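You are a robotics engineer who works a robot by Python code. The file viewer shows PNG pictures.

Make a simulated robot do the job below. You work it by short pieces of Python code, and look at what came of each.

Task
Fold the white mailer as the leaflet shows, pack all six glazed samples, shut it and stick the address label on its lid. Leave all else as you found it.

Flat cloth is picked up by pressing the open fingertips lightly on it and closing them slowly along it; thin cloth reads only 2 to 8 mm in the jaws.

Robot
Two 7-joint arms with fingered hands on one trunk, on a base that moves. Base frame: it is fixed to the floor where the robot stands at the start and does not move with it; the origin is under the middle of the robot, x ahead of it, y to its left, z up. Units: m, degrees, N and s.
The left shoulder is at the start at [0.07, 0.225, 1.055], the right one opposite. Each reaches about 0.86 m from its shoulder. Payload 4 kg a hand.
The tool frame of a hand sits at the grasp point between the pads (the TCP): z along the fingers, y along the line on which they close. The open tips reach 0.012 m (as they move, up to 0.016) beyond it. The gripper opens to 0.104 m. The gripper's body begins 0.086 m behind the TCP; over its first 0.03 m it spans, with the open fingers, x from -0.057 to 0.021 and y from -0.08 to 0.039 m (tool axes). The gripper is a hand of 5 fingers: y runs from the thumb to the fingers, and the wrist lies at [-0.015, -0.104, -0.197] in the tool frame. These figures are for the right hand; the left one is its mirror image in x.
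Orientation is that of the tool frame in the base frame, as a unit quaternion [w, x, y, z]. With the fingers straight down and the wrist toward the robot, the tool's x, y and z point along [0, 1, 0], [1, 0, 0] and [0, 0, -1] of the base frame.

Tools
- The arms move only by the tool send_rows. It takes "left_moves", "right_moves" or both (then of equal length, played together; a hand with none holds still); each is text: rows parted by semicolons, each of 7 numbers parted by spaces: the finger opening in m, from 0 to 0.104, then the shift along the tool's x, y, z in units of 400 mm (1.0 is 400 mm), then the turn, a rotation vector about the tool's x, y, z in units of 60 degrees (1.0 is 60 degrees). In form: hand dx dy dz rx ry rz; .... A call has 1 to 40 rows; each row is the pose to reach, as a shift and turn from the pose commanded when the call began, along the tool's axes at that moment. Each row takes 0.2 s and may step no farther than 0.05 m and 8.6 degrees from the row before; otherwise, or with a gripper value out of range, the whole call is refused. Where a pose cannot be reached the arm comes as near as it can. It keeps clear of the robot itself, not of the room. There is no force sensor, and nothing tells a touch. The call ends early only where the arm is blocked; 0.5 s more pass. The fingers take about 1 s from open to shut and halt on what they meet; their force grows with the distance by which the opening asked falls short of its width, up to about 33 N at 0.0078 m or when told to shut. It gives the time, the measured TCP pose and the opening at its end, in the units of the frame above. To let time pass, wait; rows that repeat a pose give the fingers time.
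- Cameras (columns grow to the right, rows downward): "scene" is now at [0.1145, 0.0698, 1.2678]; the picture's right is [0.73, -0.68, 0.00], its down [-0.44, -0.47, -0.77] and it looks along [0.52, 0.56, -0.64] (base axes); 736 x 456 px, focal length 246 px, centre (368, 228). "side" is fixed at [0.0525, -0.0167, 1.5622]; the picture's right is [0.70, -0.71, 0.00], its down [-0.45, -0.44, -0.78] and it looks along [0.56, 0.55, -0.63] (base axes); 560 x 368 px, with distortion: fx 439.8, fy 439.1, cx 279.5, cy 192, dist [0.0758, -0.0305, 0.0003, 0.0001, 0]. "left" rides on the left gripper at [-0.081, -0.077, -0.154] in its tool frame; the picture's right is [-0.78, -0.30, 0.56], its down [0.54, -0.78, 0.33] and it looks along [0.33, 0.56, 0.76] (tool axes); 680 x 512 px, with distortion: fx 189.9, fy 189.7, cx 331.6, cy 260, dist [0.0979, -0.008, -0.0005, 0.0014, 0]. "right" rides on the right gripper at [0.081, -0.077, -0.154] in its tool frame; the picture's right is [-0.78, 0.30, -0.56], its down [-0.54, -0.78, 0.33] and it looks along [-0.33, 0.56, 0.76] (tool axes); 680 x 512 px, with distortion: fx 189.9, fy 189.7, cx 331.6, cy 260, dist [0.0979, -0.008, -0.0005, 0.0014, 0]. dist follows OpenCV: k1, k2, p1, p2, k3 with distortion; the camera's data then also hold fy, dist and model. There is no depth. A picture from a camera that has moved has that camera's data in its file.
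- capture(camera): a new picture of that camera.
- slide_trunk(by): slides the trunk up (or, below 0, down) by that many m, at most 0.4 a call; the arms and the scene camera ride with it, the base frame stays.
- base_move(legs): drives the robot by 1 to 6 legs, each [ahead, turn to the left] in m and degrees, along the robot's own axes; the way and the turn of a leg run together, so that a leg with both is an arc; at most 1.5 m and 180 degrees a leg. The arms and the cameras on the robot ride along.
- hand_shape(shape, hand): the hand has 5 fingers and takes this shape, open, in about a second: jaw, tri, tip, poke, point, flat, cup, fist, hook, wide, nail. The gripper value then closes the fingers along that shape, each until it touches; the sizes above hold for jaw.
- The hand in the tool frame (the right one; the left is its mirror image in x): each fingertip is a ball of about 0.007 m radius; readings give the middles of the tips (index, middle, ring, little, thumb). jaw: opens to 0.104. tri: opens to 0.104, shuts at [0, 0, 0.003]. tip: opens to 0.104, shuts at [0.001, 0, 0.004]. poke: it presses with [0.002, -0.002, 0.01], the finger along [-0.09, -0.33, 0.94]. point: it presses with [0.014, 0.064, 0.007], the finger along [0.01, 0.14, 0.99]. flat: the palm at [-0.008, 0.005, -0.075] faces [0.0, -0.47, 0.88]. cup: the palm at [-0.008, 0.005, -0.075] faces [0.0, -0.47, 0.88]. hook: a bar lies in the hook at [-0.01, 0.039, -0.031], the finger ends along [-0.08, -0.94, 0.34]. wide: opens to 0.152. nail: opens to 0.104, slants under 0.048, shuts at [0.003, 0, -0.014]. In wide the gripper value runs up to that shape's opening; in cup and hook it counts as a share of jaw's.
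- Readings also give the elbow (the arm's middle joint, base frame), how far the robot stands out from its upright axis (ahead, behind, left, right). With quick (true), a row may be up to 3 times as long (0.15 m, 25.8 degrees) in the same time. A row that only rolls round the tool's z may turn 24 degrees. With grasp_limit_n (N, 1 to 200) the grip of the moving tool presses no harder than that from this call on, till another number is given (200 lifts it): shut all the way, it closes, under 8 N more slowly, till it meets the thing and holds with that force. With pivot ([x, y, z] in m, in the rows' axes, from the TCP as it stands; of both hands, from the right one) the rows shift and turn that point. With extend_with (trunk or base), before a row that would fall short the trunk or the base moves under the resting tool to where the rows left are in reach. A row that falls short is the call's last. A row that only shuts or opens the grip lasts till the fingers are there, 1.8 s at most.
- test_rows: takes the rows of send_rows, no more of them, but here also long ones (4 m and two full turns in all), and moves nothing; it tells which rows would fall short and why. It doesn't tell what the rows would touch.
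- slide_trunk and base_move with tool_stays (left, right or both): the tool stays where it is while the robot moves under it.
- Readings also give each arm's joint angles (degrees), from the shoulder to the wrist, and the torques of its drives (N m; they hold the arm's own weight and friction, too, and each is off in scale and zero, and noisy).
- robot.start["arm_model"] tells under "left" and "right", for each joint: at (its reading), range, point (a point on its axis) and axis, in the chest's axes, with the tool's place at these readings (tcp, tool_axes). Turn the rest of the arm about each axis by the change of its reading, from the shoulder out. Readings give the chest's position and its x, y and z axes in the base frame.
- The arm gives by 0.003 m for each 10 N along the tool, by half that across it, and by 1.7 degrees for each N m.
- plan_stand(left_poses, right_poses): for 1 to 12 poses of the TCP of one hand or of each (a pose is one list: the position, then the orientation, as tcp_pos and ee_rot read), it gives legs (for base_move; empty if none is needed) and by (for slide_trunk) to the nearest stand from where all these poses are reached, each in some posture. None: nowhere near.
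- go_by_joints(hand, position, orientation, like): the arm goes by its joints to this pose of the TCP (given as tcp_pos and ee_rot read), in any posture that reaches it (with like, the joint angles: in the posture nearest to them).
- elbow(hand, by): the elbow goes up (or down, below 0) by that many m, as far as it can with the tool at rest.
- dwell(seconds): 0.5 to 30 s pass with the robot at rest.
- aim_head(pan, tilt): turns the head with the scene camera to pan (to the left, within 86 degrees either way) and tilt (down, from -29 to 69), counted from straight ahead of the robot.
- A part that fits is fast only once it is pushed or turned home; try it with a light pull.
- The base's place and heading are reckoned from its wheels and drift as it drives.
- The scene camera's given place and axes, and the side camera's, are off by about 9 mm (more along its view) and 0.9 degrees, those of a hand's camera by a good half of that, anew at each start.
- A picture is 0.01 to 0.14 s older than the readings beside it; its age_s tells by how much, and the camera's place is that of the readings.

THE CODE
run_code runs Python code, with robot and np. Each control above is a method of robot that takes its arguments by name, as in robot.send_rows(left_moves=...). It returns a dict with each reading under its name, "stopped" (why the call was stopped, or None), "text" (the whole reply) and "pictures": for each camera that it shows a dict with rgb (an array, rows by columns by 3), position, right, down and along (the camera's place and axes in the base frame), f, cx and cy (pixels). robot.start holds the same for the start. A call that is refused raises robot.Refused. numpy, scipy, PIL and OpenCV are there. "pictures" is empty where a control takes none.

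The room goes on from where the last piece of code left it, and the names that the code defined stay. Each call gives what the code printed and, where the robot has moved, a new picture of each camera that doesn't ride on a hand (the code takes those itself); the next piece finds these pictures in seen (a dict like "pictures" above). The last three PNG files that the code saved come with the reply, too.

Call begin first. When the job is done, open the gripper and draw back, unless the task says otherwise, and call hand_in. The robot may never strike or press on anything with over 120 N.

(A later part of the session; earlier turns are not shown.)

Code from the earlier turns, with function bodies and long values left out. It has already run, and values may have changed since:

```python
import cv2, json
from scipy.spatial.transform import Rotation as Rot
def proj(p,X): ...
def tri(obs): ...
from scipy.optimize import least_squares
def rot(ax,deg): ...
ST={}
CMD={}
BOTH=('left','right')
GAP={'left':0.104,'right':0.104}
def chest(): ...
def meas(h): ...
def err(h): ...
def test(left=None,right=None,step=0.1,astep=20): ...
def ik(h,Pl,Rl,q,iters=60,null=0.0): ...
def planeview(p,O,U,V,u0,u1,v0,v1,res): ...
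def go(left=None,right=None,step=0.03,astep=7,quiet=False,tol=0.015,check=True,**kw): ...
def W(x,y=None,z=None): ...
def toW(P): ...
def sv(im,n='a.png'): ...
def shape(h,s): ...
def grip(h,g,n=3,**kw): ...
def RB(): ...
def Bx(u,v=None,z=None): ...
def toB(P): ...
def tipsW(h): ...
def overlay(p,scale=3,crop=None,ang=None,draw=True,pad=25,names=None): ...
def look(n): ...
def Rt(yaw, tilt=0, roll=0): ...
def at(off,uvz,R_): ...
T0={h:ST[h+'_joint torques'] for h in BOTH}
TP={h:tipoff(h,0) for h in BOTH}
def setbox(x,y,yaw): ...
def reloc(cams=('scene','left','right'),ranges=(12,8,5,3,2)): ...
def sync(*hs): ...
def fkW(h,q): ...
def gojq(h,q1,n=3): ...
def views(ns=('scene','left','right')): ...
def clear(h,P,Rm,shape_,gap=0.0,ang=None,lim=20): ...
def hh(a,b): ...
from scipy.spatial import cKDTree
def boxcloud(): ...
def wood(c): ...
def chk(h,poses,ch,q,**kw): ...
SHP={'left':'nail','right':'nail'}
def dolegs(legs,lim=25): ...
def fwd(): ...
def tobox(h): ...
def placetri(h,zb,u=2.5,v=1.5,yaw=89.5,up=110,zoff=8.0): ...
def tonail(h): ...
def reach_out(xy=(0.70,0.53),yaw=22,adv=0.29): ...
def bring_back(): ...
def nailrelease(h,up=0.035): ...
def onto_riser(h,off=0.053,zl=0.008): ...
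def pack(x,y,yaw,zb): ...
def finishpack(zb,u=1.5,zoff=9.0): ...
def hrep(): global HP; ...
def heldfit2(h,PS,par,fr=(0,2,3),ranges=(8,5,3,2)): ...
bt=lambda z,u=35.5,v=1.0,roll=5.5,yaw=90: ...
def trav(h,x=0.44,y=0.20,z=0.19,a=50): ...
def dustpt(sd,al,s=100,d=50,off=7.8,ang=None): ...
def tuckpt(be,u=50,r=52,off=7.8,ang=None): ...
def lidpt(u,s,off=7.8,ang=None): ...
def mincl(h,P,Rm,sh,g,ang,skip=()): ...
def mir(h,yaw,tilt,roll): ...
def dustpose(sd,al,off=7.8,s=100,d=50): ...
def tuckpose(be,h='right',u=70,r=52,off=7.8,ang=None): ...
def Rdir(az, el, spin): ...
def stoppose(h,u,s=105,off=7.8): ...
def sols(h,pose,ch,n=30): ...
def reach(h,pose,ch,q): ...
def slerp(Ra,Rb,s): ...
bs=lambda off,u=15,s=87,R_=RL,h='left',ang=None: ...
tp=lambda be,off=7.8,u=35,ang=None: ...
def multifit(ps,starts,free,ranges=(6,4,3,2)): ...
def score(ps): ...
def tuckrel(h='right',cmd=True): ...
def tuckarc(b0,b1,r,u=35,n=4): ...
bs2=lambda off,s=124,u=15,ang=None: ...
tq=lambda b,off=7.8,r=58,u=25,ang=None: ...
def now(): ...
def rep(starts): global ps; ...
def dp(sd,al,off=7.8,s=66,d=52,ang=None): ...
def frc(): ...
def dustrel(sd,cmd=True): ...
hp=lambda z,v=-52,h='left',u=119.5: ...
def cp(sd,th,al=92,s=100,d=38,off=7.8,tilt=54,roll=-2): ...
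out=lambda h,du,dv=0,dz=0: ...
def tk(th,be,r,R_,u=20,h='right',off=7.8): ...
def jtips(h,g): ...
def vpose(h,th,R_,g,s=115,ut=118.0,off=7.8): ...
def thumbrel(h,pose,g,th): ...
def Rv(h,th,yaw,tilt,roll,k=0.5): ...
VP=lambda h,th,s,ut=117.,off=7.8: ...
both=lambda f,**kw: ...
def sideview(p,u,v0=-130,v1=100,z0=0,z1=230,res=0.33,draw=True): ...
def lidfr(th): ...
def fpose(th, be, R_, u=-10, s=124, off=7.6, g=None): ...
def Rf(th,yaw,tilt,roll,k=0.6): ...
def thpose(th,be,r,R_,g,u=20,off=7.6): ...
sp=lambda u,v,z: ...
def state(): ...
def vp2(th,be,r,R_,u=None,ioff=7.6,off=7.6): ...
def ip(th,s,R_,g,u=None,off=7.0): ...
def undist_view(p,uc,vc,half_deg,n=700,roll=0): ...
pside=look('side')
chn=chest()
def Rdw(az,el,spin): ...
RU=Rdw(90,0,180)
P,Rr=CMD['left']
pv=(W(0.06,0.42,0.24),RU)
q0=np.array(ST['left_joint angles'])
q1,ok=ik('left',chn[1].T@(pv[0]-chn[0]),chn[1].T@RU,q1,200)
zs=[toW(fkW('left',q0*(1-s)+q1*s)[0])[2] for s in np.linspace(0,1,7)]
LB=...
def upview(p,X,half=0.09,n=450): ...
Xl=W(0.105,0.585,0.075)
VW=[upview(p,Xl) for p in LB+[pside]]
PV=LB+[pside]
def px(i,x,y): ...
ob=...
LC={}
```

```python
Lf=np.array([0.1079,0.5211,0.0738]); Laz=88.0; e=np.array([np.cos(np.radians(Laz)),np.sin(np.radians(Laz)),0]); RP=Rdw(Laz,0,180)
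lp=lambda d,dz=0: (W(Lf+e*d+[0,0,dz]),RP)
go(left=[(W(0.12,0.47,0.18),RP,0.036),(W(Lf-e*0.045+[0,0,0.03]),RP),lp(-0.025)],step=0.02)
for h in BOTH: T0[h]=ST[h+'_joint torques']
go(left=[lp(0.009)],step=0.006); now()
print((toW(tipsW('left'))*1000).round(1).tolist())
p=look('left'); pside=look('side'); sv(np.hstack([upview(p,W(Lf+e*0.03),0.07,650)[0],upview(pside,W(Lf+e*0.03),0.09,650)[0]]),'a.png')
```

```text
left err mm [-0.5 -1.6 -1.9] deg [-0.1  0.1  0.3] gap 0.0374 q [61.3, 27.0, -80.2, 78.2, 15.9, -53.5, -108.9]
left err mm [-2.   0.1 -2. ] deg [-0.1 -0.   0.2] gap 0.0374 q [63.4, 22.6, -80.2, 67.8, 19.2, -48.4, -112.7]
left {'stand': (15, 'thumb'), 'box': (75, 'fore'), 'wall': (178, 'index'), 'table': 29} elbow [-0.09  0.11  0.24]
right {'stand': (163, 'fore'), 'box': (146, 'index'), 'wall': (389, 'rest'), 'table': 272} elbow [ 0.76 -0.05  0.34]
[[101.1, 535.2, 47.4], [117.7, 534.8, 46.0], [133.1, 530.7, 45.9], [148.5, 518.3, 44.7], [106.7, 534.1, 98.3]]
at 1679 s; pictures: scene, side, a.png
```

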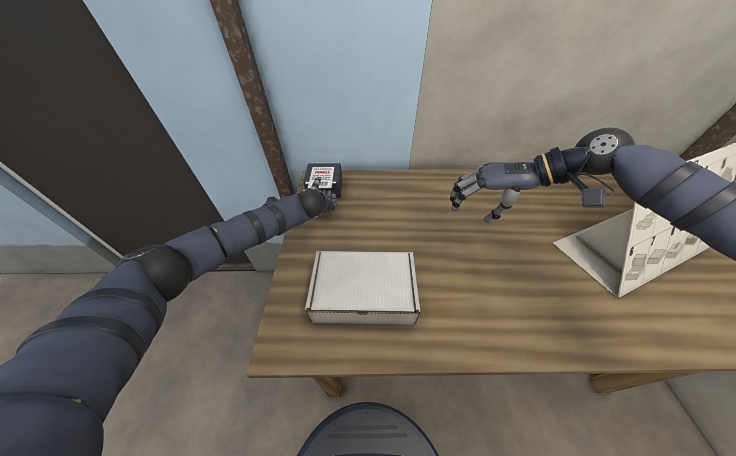

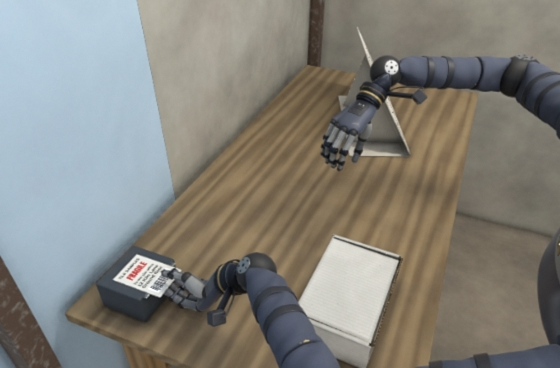

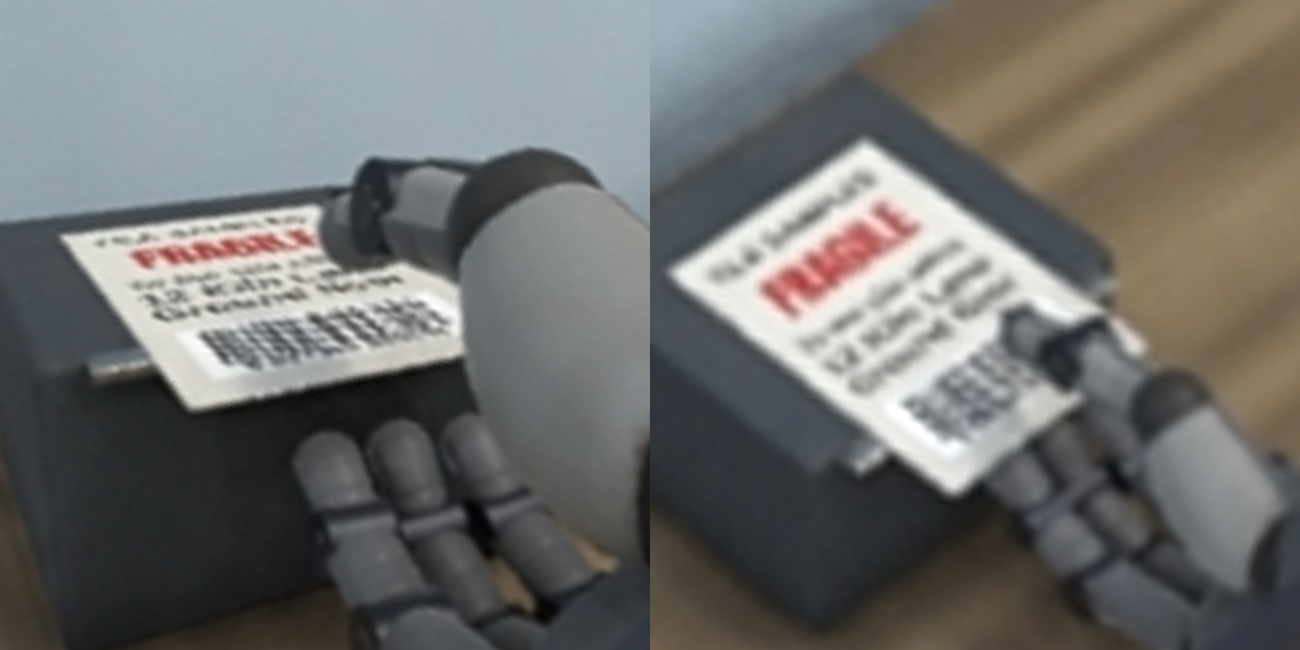

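```python
go(left=[lp(0.009,0.001)],quiet=True)
for g_ in (0.022,0.012): grip('left',g_,n=2)
r=grip('left',0.0,n=5,grasp_limit_n=14); sync()
print(ST['left_finger_gap'],err('left'),(toW(tipsW('left'))*1000).round(1).tolist())
p=look('left'); pside=look('side'); sv(np.hstack([upview(p,W(Lf+e*0.03),0.07,650)[0],upview(pside,W(Lf+e*0.03),0.09,650)[0]]),'a.png')
```

```text
0.0 (array([-0.0014, -0.0006, -0.0025]), array([-0.0942,  0.0652,  0.4659])) [[99.4, 533.8, 69.3], [118.5, 533.9, 69.3], [134.0, 530.4, 69.6], [148.4, 517.3, 70.2], [105.6, 533.1, 78.7]]
at 1684 s; pictures: scene, side, a.png
```

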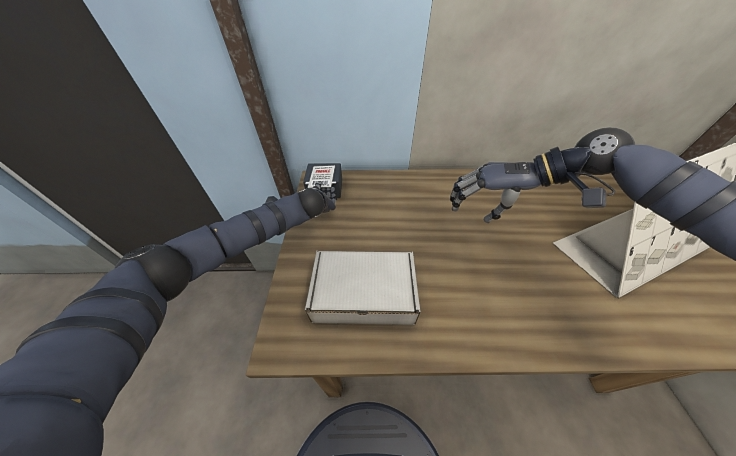

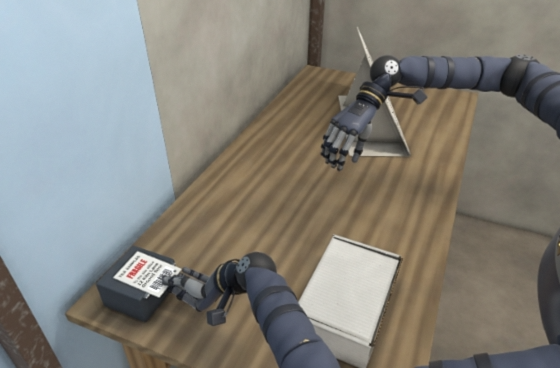

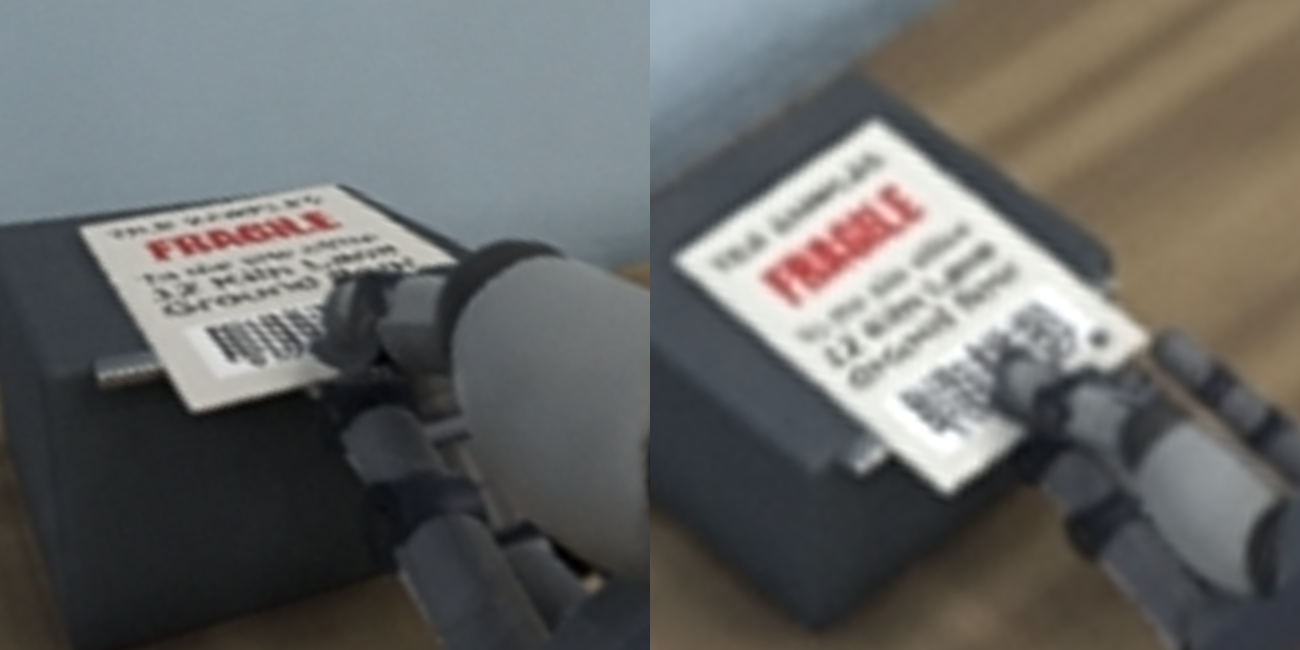

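```python
go(left=[lp(0.007,0.008)+(0.0,),lp(0.0,0.03)],step=0.004)
go(left=[lp(-0.06,0.08)],step=0.012)
p=look('left'); pside=look('side'); P,Rr=meas('left'); Xc=P+Rr@np.array([0,0,0.047])
sv(np.hstack([upview(p,Xc,0.07,650)[0],upview(pside,Xc,0.09,650)[0]]),'a.png')
print(ST['left_fingertips'])
```

```text
left err mm [-0.7 -1.6 -2.6] deg [-0.1  0.1  0.3] gap 0.0 q [65.3, 25.3, -79.5, 74.1, 21.1, -52.9, -113.3]
left err mm [ 0.1 -1.9 -0.4] deg [-0.2  0.1  0.3] gap 0.0 q [66.5, 33.3, -78.2, 94.6, 21.9, -65.5, -110.2]
[[-0.0074, 0.003, 0.0036], [0.0101, 0.002, 0.0027], [0.0278, 0.0004, 0.0003], [0.0421, 0.002, -0.0116], [-0.0013, -0.0073, 0.004]]
at 1687 s; pictures: scene, side, a.png
```

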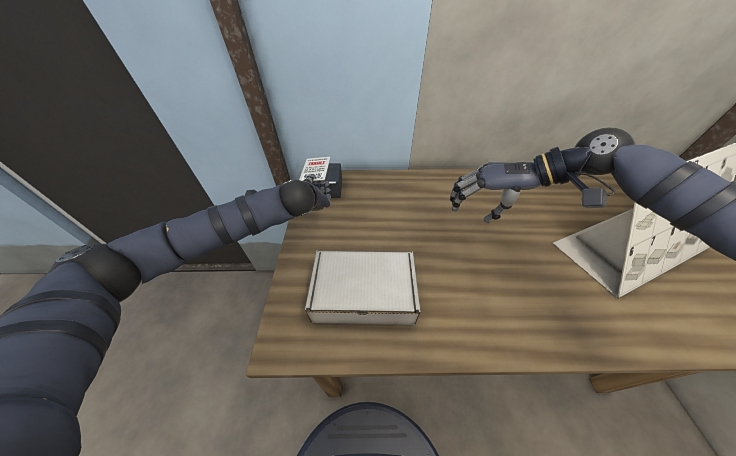

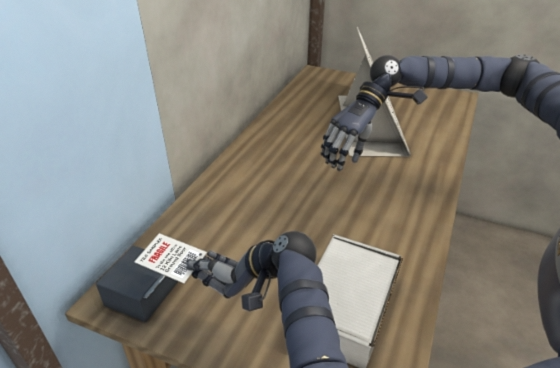

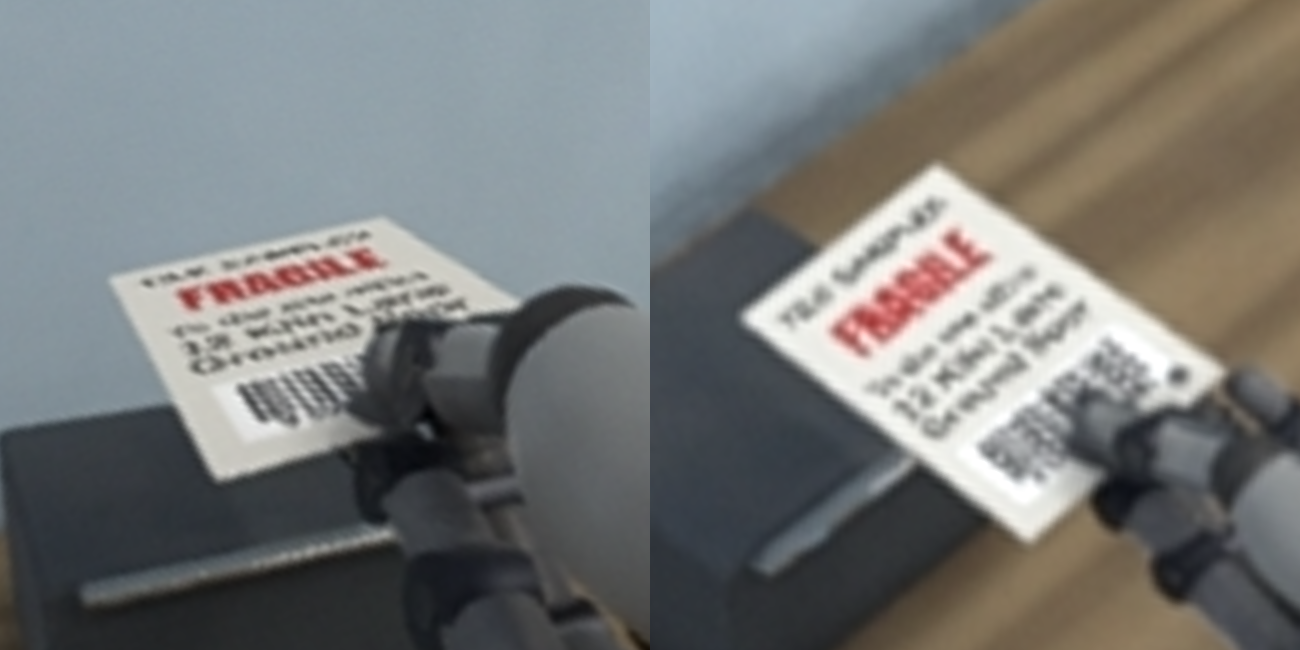

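```python
shape('right','nail'); SHP['right']='nail'; grip('right',0.066,n=4,grasp_limit_n=14); grip('right',0.046,n=5); shape('right','poke'); SHP['right']='poke'; GAP['right']=0.0
print(ST['right_fingertips'],ST['left_finger_gap'])
RT=Rdir(90,-18,180)
wayL=[(W(0.16,0.38,0.16),slerp(RP,RT,0.5)),(Bx(17,-20,150),RT)]
KB=cKDTree(boxcloud()); Q=chk('left',[tuple(CMD['left'])]+wayL+[(Bx(17,-47,100),RT),(Bx(17,-100,105),RT)],chest(),np.array(ST['left_joint angles']),shape_='jaw',gap=0.005)
test(left=wayL+[(Bx(17,-47,100),RT),(Bx(17,-100,105),RT)])
```

```text
[[0.0011, 0.0053, 0.0039], [-0.009, -0.0032, -0.0415], [-0.0244, -0.0068, -0.0485], [-0.0381, -0.0091, -0.0547], [0.012, 0.0012, -0.0396]] 0.0
 reached 17 of 17
   [  67.   33.  -78.   94.   22.  -65. -110.] {'stand': (80, 'rest'), 'box': (101, 'body'), 'wall': (247, 'index'), 'table': 110} elbow [-0.15  0.09  0.26]
   [  68.   30.  -78.  107.   30.  -83. -107.] {'stand': (148, 'index'), 'box': (59, 'body'), 'wall': (327, 'thumb'), 'table': 130} elbow [-0.13  0.1   0.27]
   [  69.    9.  -89.  128.   38. -113.  -75.] {'stand': (363, 'index'), 'box': (49, 'index'), 'wall': (533, 'upper'), 'table': 135} elbow [-0.01  0.13  0.26]
   [  64.    9.  -97.  128.   30. -112.  -71.] {'stand': (378, 'upper'), 'box': (2, 'index'), 'wall': (545, 'upper'), 'table': 85} elbow [-0.01  0.12  0.23]
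   [  73.    1. -107.  134.   40. -113.  -52.] {'stand': (377, 'upper'), 'box': (21, 'index'), 'wall': (527, 'upper'), 'table': 89} elbow [0.04 0.14 0.28]
left hand would fall short: row 6 (row 6: the arm would meet the robot's body; short by 0.006 m and 0.0 degrees; the last pose is in reach with the trunk moved by 0.1 m; with extend_with the robot looks for a place from which the rows are in reach)
left fingertips at the last pose, as now bent (base frame): [[0.6, 0.157, 0.881], [0.616, 0.163, 0.883], [0.632, 0.166, 0.886], [0.65, 0.16, 0.888], [0.604, 0.161, 0.892]]
at 1694 s; pictures: scene, side
```

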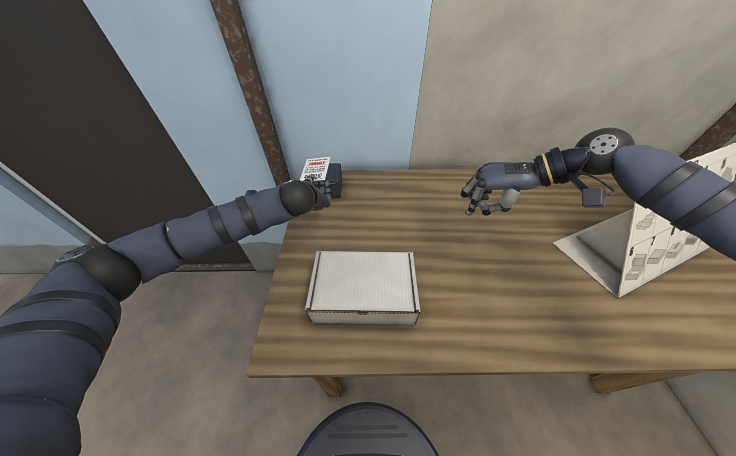

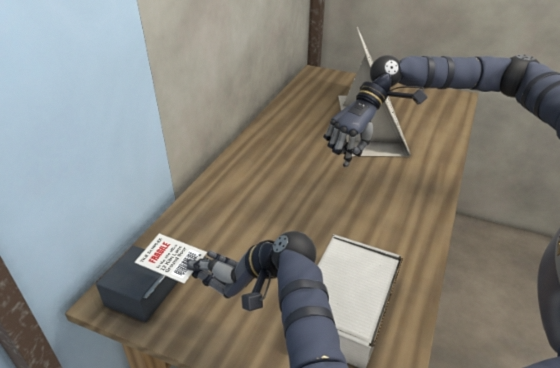

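```python
P,Rr=CMD['left']; go(left=[(P+[0,0,0.03],Rr)],step=0.015,quiet=True)
dolegs([[-0.12,0]],lim=25); reloc(); KB=cKDTree(boxcloud())
RT=Rdir(90,-18,180)
wayL=[(Bx(-60,80,170),slerp(CMD['left'][1],RT,0.5)),(Bx(17,-20,150),RT)]
Q=chk('left',[tuple(CMD['left'])]+wayL+[(Bx(17,-47,100),RT),(Bx(17,-100,105),RT)],chest(),np.array(ST['left_joint angles']),shape_='jaw',gap=0.005)
test(left=wayL+[(Bx(17,-47,100),RT),(Bx(17,-100,105),RT)])
RN=Rt(175,25,10)
wayR=[at(TP['right'],(150,70,170),RN),at(TP['right'],(17,50,110),RN),at(TP['right'],(17,50,84),RN)]
Q=chk('right',[tuple(CMD['right'])]+wayR,chest(),np.array(ST['right_joint angles']),shape_='poke',gap=0); test(right=wayR)
print(hh((Bx(17,-47,100),RT,'jaw',0.02),(*wayR[-1],'poke',0)))
```

```text
('left', 'stand') ((118, 'rest'), [0.24, -0.27, 88.87])
('left', 'box') ((65, 'body'), [0.23, -0.37, 88.87])
end [ 0.234 -0.369  0.375 88.871]
stopped None [ 0.234 -0.369  0.374] 88.8
reloc -0.09 [ 1.4 -0.6  0. ] chest [ 0.236 -0.369  0.374] heading 88.9
 reached 17 of 17
   [  69.   34.  -77.   96.   25.  -68. -112.] {'stand': (194, 'rest'), 'box': (63, 'body'), 'wall': (369, 'rest'), 'table': 139} elbow [-0.15 -0.02  0.28]
   [  70.   24.  -78.  103.   30.  -85. -107.] {'stand': (257, 'index'), 'box': (62, 'index'), 'wall': (441, 'thumb'), 'table': 140} elbow [-0.1  -0.    0.27]
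   [  67.   13.  -79.  110.   35. -100.  -97.] {'stand': (363, 'index'), 'box': (50, 'index'), 'wall': (543, 'thumb'), 'table': 135} elbow [-0.04  0.01  0.25]
   [ 62.  14. -84. 112.  29. -99. -93.] {'stand': (382, 'thumb'), 'box': (2, 'index'), 'wall': (570, 'thumb'), 'table': 85} elbow [-0.04 -0.01  0.22]
   [  60.   13.  -86.  121.   27. -106.  -87.] {'stand': (433, 'thumb'), 'box': (22, 'index'), 'wall': (623, 'thumb'), 'table': 90} elbow [-0.04 -0.01  0.21]
every row is in reach
left fingertips at the last pose, as now bent (base frame): [[0.598, 0.157, 0.883], [0.614, 0.163, 0.885], [0.63, 0.166, 0.888], [0.648, 0.16, 0.89], [0.602, 0.161, 0.894]]
 reached 13 of 13
   [ 76.  67. -74.  97. 125. -58. -54.] {'stand': (223, 'body'), 'box': (162, 'index'), 'wall': (515, 'body'), 'table': 273} elbow [ 0.76 -0.17  0.34]
   [ 75.  35. -72.  53. 137. -77. -73.] {'stand': (192, 'fore'), 'box': (89, 'index'), 'wall': (401, 'body'), 'table': 225} elbow [ 0.64 -0.03  0.31]
   [ 70.  25. -76.  59. 133. -61. -69.] {'stand': (260, 'rest'), 'box': (26, 'index'), 'wall': (414, 'body'), 'table': 165} elbow [ 0.59 -0.01  0.27]
   [ 68.  24. -76.  56. 133. -61. -73.] {'stand': (253, 'rest'), 'box': (1, 'index'), 'wall': (414, 'body'), 'table': 139} elbow [ 0.58 -0.02  0.26]
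every row is in reach
right fingertips at the last pose, as now bent (base frame): [[0.554, 0.298, 0.864], [0.572, 0.323, 0.906], [0.573, 0.34, 0.909], [0.572, 0.354, 0.913], [0.574, 0.307, 0.903]]
(75, 'thumb', 'index')
at 1698 s; pictures: scene, side
```

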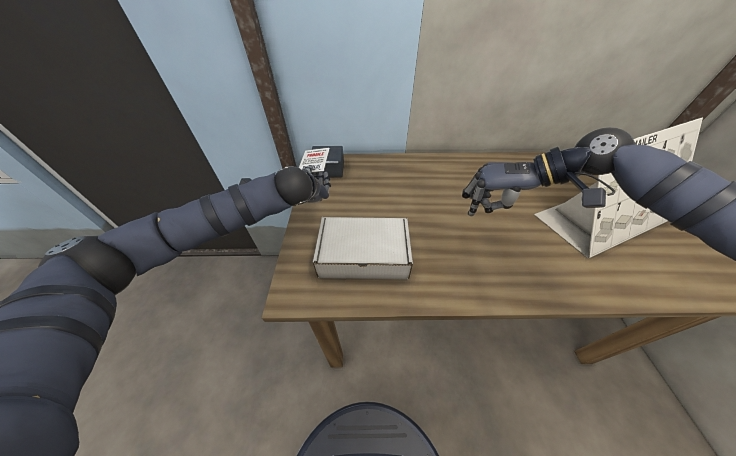

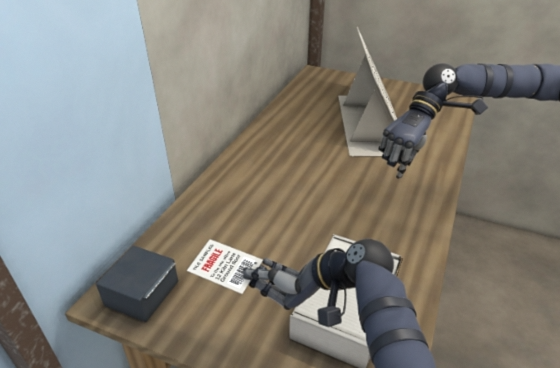

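```python
go(left=wayL,step=0.02); go(right=[at(TP['right'],(95,90,135),RN)],step=0.025); TP['right']=np.array(ST['right_fingertips'][0])
ps=views(); P,Rr=meas('left'); Xc=P+Rr@np.array([0,0,0.047])
PV=[ps[1],ps[2],ps[0],look('side')]; VW=[upview(p,Xc,0.075,600) for p in PV]
sv(np.vstack([np.hstack([v[0] for v in VW[:2]]),np.hstack([v[0] for v in VW[2:]])]),'a.png')
```

```text
left err mm [0.  1.1 0.4] deg [ 0.3 -0.   0.2] gap 0.0 q [67.2, 13.5, -79.2, 110.2, 34.8, -100.1, -96.4]
right err mm [-0.2 -1.7 -2.1] deg [ 0.1 -0.   0. ] gap 0.0 q [73.0, 24.3, -71.0, 42.4, 133.7, -75.9, -76.6]
at 1703 s; pictures: scene, side, a.png
```

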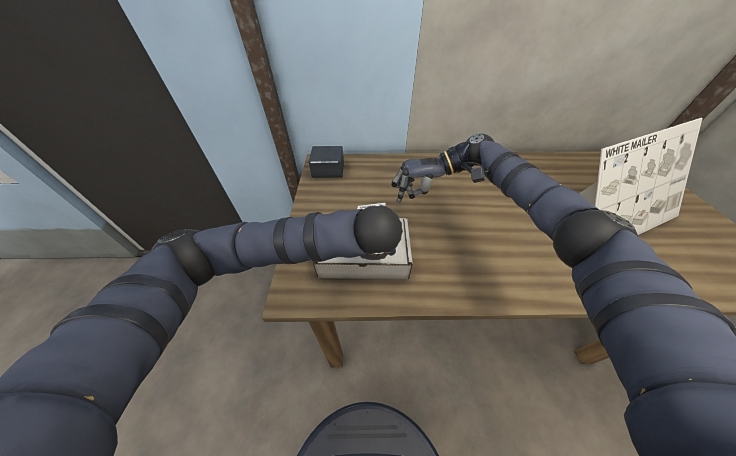

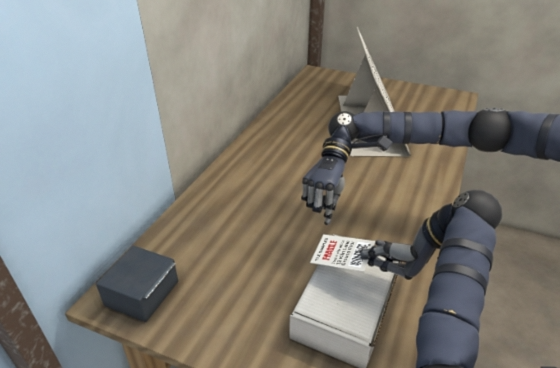

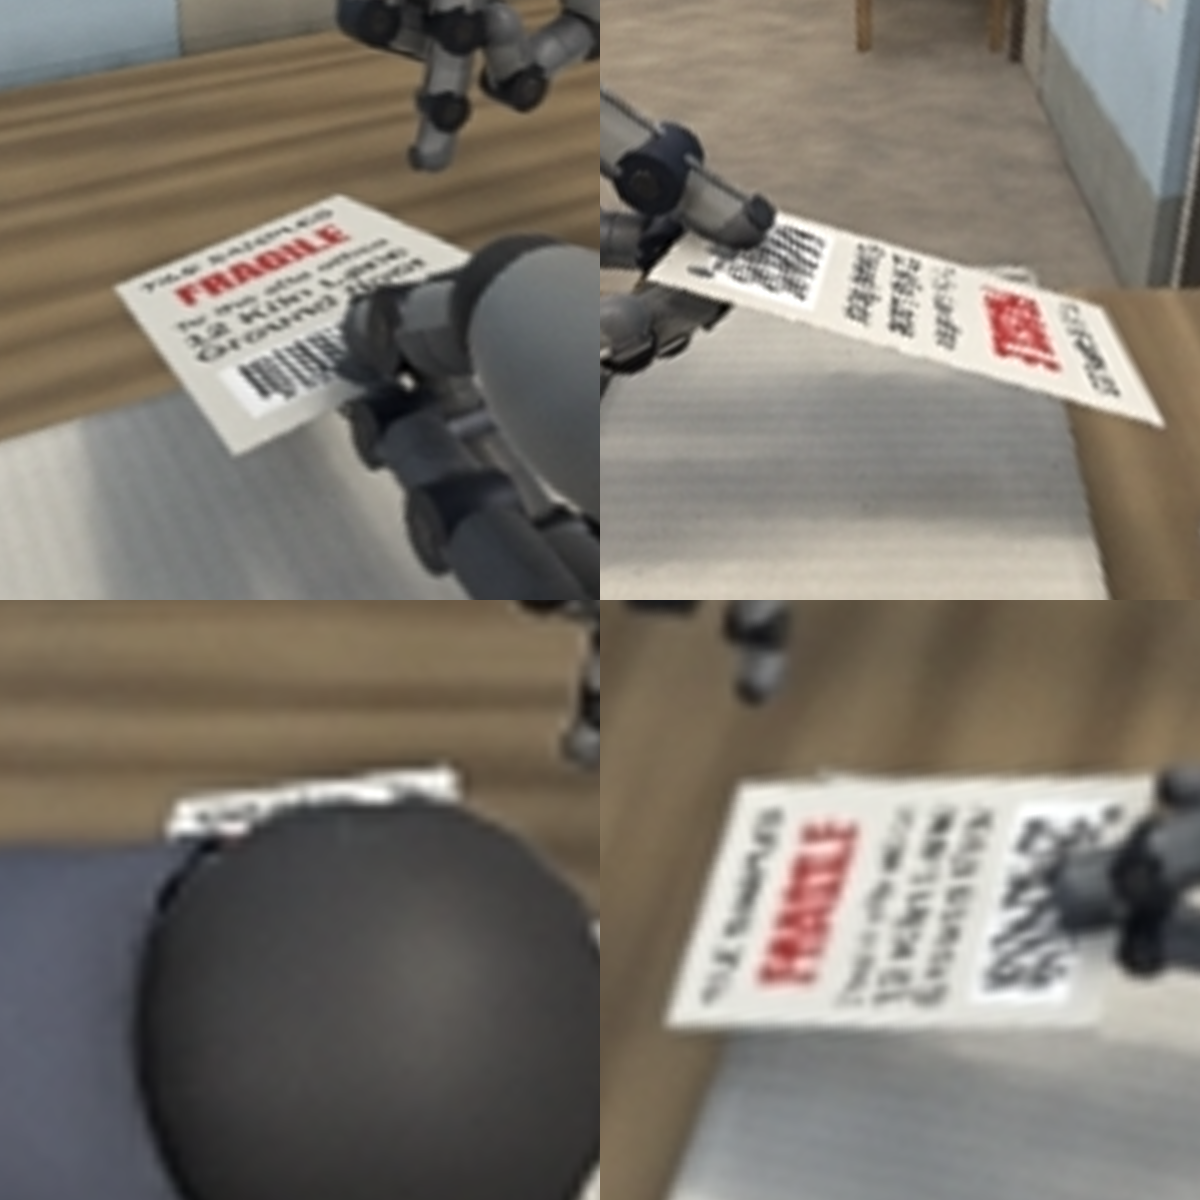

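```python
def px2(i,x,y):
    X,r,u,half,n=VW[i][1]; x-=n*(i%2); y-=n*(i//2); P=X+(-half+x*2*half/n)*r+(half-y*2*half/n)*u; return proj(PV[i],P)[0]
LW,LLn=76.,113.4
CORN={'FL':(-LW/2,-LLn/2,0),'FR':(LW/2,-LLn/2,0),'BL':(-LW/2,LLn/2,0),'BR':(LW/2,LLn/2,0)}
def labfit(obs,x0):
    def f(x):
        R_=Rot.from_euler('ZXY',x[3:],degrees=True).as_matrix(); o=[]
        for k,i,a,b in obs: o+=list(proj(PV[i],Bx(x[:3]+R_@np.array(CORN[k])))[0]-px2(i,a,b))
        return o
    s=least_squares(f,x0); print('centre',s.x[:3].round(1),'yaw,pitch,roll',s.x[3:].round(1),'res',s.fun.round(1))
    return s.x[:3],Rot.from_euler('ZXY',s.x[3:],degrees=True).as_matrix()
cL,RLb=labfit([('BL',0,114,289),('BR',0,338,194),('FL',0,234,457),('BL',1,1102,308),('BR',1,1166,428),('FR',1,644,277)],np.array([17,25,140,0,-15,0.]))
P,Rr=meas('left'); INH=(Rr.T@(Bx(cL)-P),Rr.T@RB()@RLb); print((INH[0]*1000).round(1)); print(INH[1].round(3))
print({k:(cL+RLb@np.array(v)).round(1).tolist() for k,v in CORN.items()})
print([((t-cL)@RLb).round(1).tolist() for t in toB(tipsW('left'))])
multifit(ps,[{}],['x','y','yaw','D'])
```

```text
centre [ 18.5  28.2 137.3] yaw,pitch,roll [ -2.5 -16.2 -11. ] res [ 0.   0.4 -0.1  0.6  0.3  0.3 -1.1  0.2 -0.6 -0.7  0.3  0.7]
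[ 1.  -1.9 49. ]
[[ 0.983  0.045 -0.176]
 [-0.175 -0.026 -0.984]
 [-0.049  0.999 -0.018]]
{'FL': [-21.3, -26.6, 146.2], 'FR': [53.4, -25.8, 160.1], 'BL': [-16.5, 82.2, 114.5], 'BR': [58.2, 83.0, 128.4]}
[[-6.1, -44.8, -4.0], [10.8, -45.7, -6.9], [28.3, -47.7, -5.8], [42.7, -58.8, -9.9], [1.4, -45.8, 5.5]]
{} 10058 (array([0.2438, 0.1826]), np.float64(-2.57)) {'D': 92.5}
at 1703 s; pictures: none, as the robot has not moved
```

```python
def lidz(v): return lidpt(0,76.5-v+0.6,-0.8)[2]
def labpose(pitch,h=0.5,uc=17.,vc=0.):
    R_=rot([1,0,0],-pitch); far=np.array([uc,vc+LLn/2,lidz(vc+LLn/2)+h]); c=far-R_@np.array([0,LLn/2,0])
    Rh=RB()@R_@INH[1].T; return (Bx(c)-Rh@INH[0],Rh)
print(lidz(56.7),lidz(-56.7))
for pt in (12,14,16,18):
    p=labpose(pt); print(pt,toB(p[0]).round(1),clear('left',*p,'jaw',0.0,lim=15))
test(left=[labpose(16,25),labpose(16),(labpose(16)[0]+RB()@np.array([0,-0.06,0.005]),labpose(16)[1])])
```

```text
76.38669377979028 72.44022473555559
12 [ 18.1 -46.9  98.1] {'index-F': 1, 'index-D': 5, 'index-T': 5, 'rest-F': -4, 'rest-D': 0, 'rest-T': 1}
14 [ 18.1 -46.1 101.7] {'index-F': 5, 'index-D': 10, 'index-T': 10, 'rest-F': 0, 'rest-D': 5, 'rest-T': 5}
16 [ 18.1 -45.2 105.3] {'index-F': 10, 'index-D': 14, 'index-T': 14, 'rest-F': 4, 'rest-D': 9, 'rest-T': 10}
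18 [ 18.1 -44.1 108.8] {'index-F': 15, 'rest-F': 9, 'rest-D': 14, 'rest-T': 14}
every row is in reach
left fingertips at the last pose, as now bent (base frame): [[0.601, 0.154, 0.889], [0.618, 0.158, 0.888], [0.634, 0.161, 0.888], [0.652, 0.155, 0.887], [0.607, 0.157, 0.898]]
at 1703 s; pictures: scene, side
```

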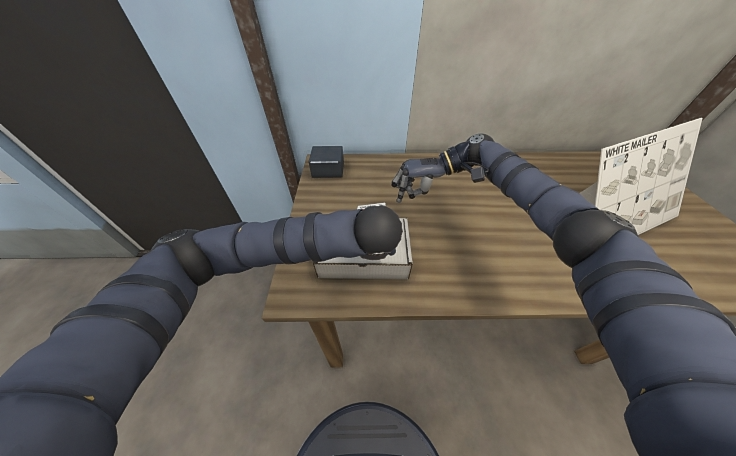

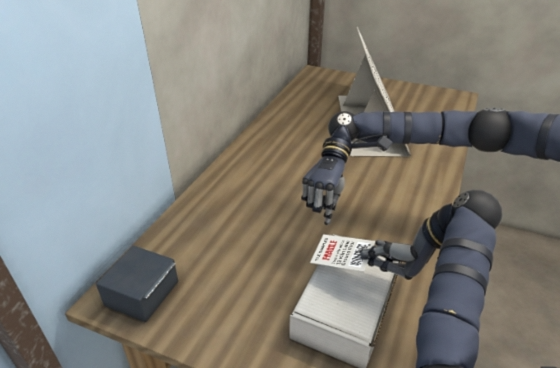

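```python
go(left=[labpose(16,40),labpose(16,8)],step=0.008,astep=4); go(right=[at(TP['right'],(85,75,125),RN)],step=0.02,quiet=True)
ps=views(); multifit(ps,[{}],['x','y','yaw','D']); P,Rr=meas('left'); Xc=P+Rr@np.array([0,0,0.047])
PV=[ps[1],ps[2],ps[0],look('side')]; VW=[upview(p,Xc,0.075,600) for p in PV]
im=np.hstack([v[0] for v in VW[:2]]).copy()
for i in (0,1):
    X,r,u,half,n=VW[i][1]; o=PV[i]['position']; d=np.cross(u,r)
    for k,v in CORN.items():
        Q=P+Rr@(INH[0]+INH[1]@np.array(v)/1000); Q=o+(Q-o)*((X-o)@d)/((Q-o)@d); x=((Q-X)@r+half)/2/half*n+n*i; y=(half-(Q-X)@u)/2/half*n
        cv2.circle(im,(int(x),int(y)),4,(0,0,255),1); print(i,k,round(x),round(y))
sv(im,'a.png'); sv(np.hstack([overlay(ps[1],scale=2)[:700,:700],overlay(ps[2],scale=2)[:700,:700]]) if False else overlay(ps[2],scale=2),'b.png')
```

```text
left err mm [-0.2 -0.2  1. ] deg [-0.  -0.1 -0. ] gap 0.0 q [71.9, 8.9, -92.7, 108.4, 36.3, -103.5, -89.7]
{} 9871 (array([0.245 , 0.1826]), np.float64(-2.77)) {'D': 92.5}
0 FL 199 438
0 FR 558 353
0 BL 123 246
0 BR 363 203
1 FL 720 165
1 FR 641 333
1 BL 1108 276
1 BR 1143 465
right crop (43, 170, 344, 421) scale 2
at 1706 s; pictures: scene, side, a.png, b.png
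```

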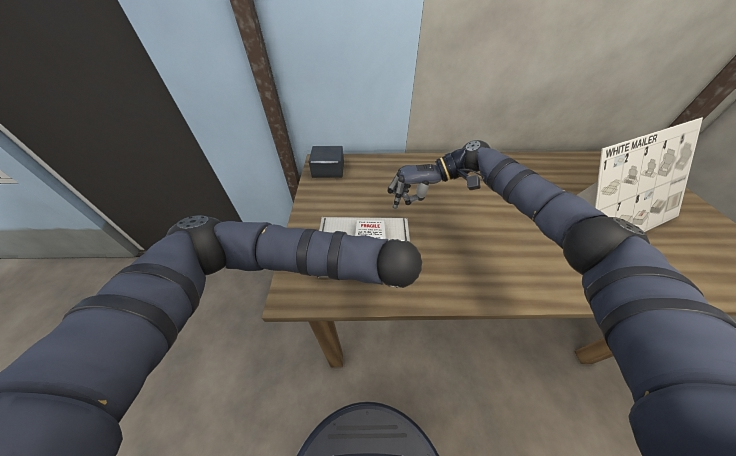

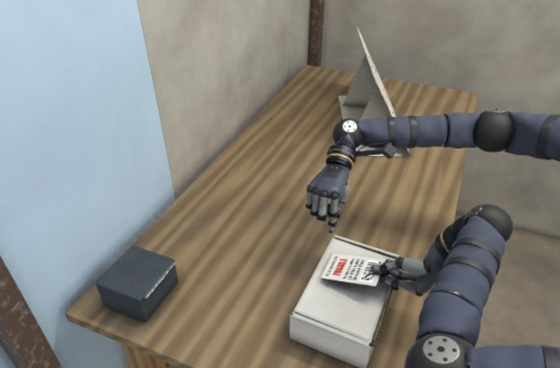

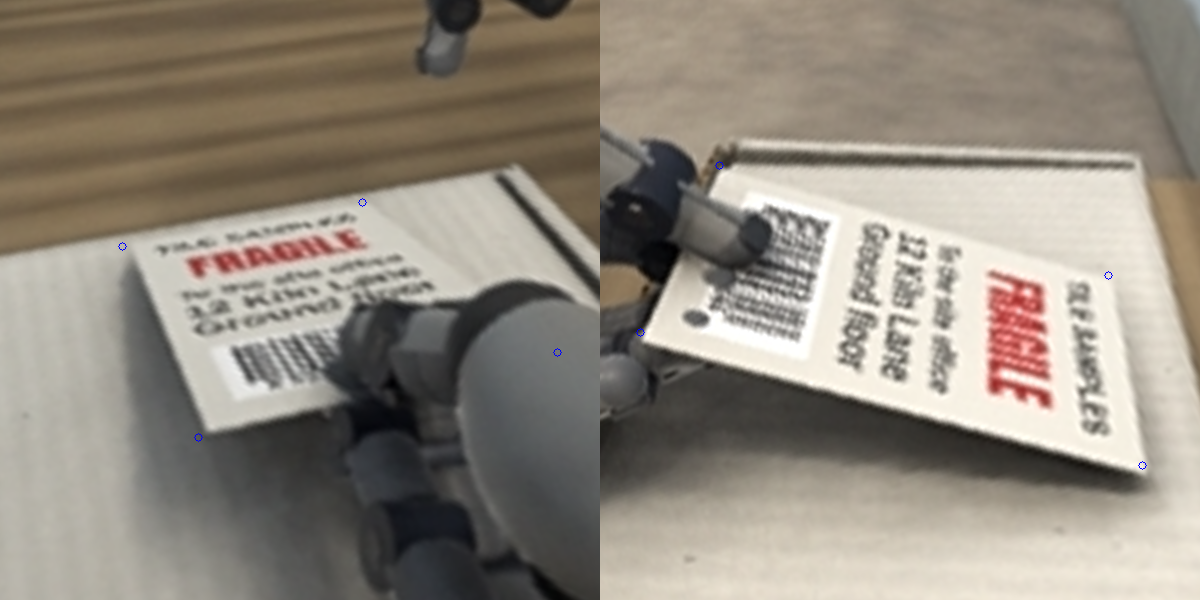

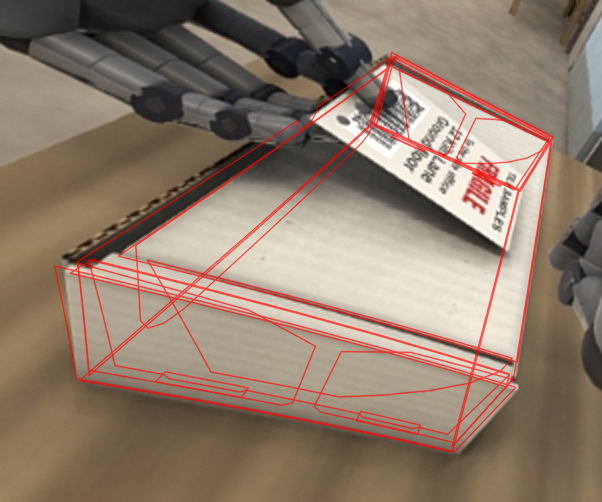

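```python
cL,RLb=labfit([('BL',0,127,245),('BR',0,368,201),('FL',0,207,433),('BL',1,1113,280),('BR',1,1146,474),('FR',1,641,342)],np.array([17,0,100,0,-15,0.]))
print({k:(cL+RLb@np.array(v)).round(1).tolist() for k,v in CORN.items()})
P,Rr=meas('left'); INH=(Rr.T@(Bx(cL)-P),Rr.T@RB()@RLb); setbox(0.2441,0.1827,-2.7)
eL=err('left')[0]; tgt=lambda pt,h:(labpose(pt,h)[0]-eL*0.7,labpose(pt,h)[1])
go(left=[tgt(16,6),tgt(16,0.0)],step=0.002)
ps=views(); P,Rr=meas('left'); Xc=P+Rr@np.array([0,0,0.047]); PV=[ps[1],ps[2]]; VW=[upview(p,Xc,0.075,600) for p in PV]
sv(np.hstack([v[0] for v in VW[:2]]),'a.png')
```

```text
centre [ 17.4   2.7 101. ] yaw,pitch,roll [  0.2 -15.8   0.4] res [-0.2  0.4  0.  -0.3 -0.1 -0.1 -0.2 -0.1  0.1 -0.   0.2 -0.1]
{'FL': [-20.3, -51.9, 116.7], 'FR': [55.7, -51.7, 116.2], 'BL': [-20.8, 57.2, 85.8], 'BR': [55.2, 57.4, 85.3]}
left err mm [-0.7  0.7  2.8] deg [ 0.1 -0.1  0.1] gap 0.0 q [71.1, 9.4, -93.3, 108.4, 35.4, -102.4, -89.3]
at 1707 s; pictures: scene, side, a.png
```

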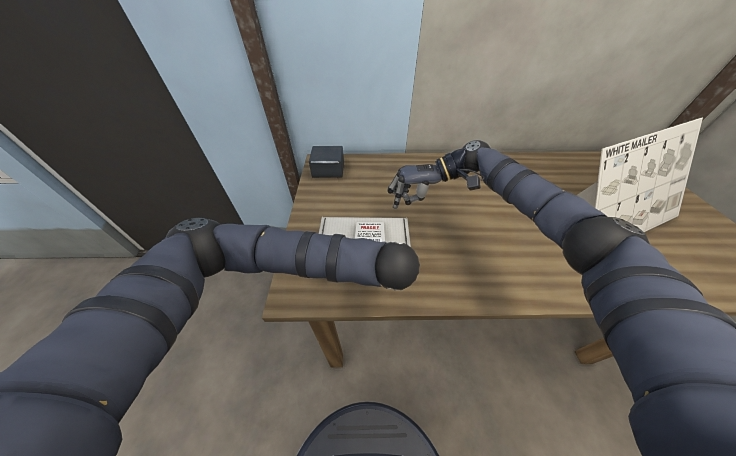

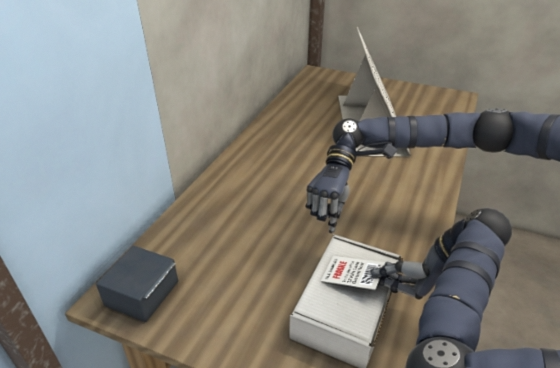

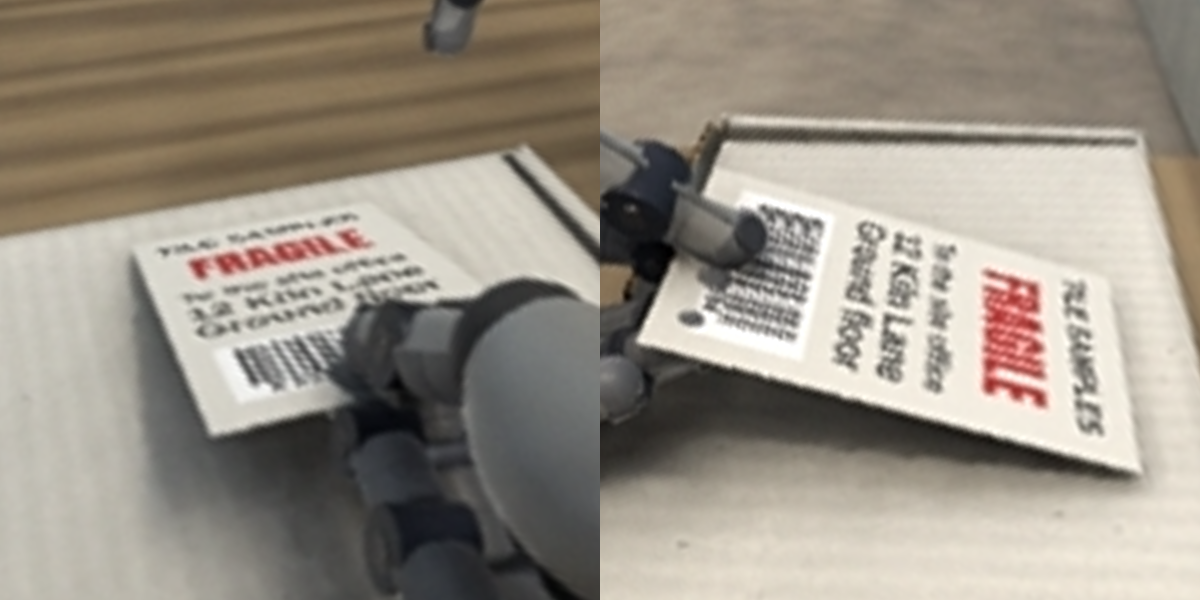

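```python
go(left=[tgt(16,-2.5)],step=0.002)
go(right=[at(TP['right'],(30,55,115),RN),at(TP['right'],(17,50,96),RN)],step=0.01)
TP['right']=np.array(ST['right_fingertips'][0]); eR=err('right')[0]
pin=lambda z,u=17,v=50:(at(TP['right'],(u,v,z),RN)[0]-np.array([eR[0],eR[1],0]),RN)
go(right=[pin(85)],step=0.002); print(toB(tipsW('right'))[0].round(1))
ps=views(); P,Rr=meas('left'); Xc=P+Rr@np.array([0,0,0.047]); PV=[ps[1],ps[2]]; VW=[upview(p,Xc,0.075,600) for p in PV]
sv(np.hstack([v[0] for v in VW[:2]]),'a.png')
```

```text
left err mm [-0.8 -0.6  4.7] deg [ 0.  -0.3 -0.2] gap 0.0 q [71.0, 9.5, -93.3, 108.3, 35.5, -102.2, -89.4]
right err mm [-0.9 -2.1  0.1] deg [ 0.1 -0.   0. ] gap 0.0 q [68.3, 24.1, -74.9, 57.3, 132.2, -61.1, -70.9]
right err mm [-1.1 -1.2 -0.7] deg [ 0.1 -0.   0. ] gap 0.0 q [67.4, 23.3, -74.4, 55.3, 132.0, -61.8, -72.6]
[17.1 50.9 84.3]
at 1712 s; pictures: scene, side, a.png
```

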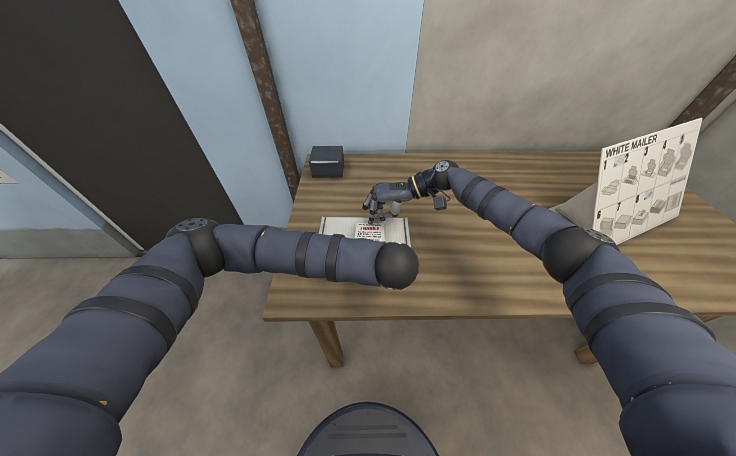

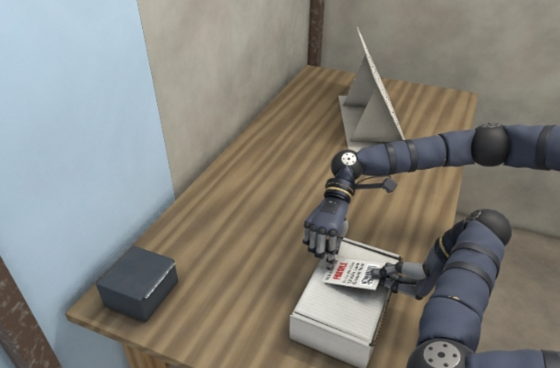

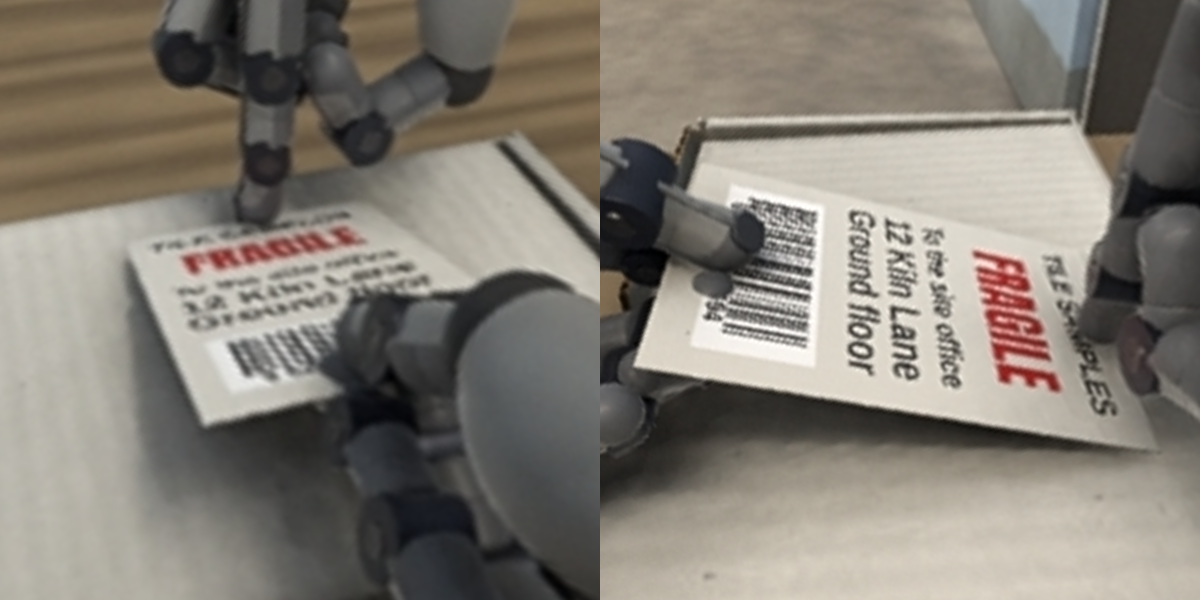

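```python
go(right=[pin(84)],quiet=True)
P0,R0=CMD['left'][0].copy(),CMD['left'][1].copy(); up=lambda dz,dv=0,g=None:(P0+RB()@np.array([0,dv,dz])/1000,R0,g)
go(left=[up(5,0,0.0)],step=0.003); 
go(left=[up(9,0,0.004),up(12,0,0.008),up(14,0,0.012),up(14,0,0.012)],step=0.005); print(ST['left_fingertips'])
pa_=look('right')
go(left=[up(14,-12),up(15,-30),up(20,-55)],step=0.004)
ps=views(); Xc=Bx(17,0,80); PV=[ps[1],ps[2]]; VW=[upview(p,Xc,0.085,600) for p in PV]
sv(np.hstack([v[0] for v in VW[:2]]+[upview(pa_,Xc,0.085,600)[0]]),'a.png')
```

```text
left err mm [0.8 0.4 1.5] deg [ 0.1 -0.2 -0.2] gap 0.0 q [71.3, 9.4, -93.0, 108.5, 35.8, -102.6, -89.4]
left err mm [-0.2  0.5 -0.5] deg [ 0.2 -0.2 -0.1] gap 0.0139 q [72.0, 9.3, -92.3, 109.0, 36.5, -103.4, -89.6]
[[-0.0063, 0.0155, 0.0045], [0.011, 0.0129, 0.0029], [0.0267, 0.0129, -0.0001], [0.0423, 0.015, -0.0125], [0.0, -0.0139, 0.0031]]
left err mm [0.2 1.  0.3] deg [ 0.3 -0.1 -0.1] gap 0.0134 q [77.8, 6.9, -99.3, 117.5, 43.0, -106.3, -76.4]
at 1719 s; pictures: scene, side, a.png
```

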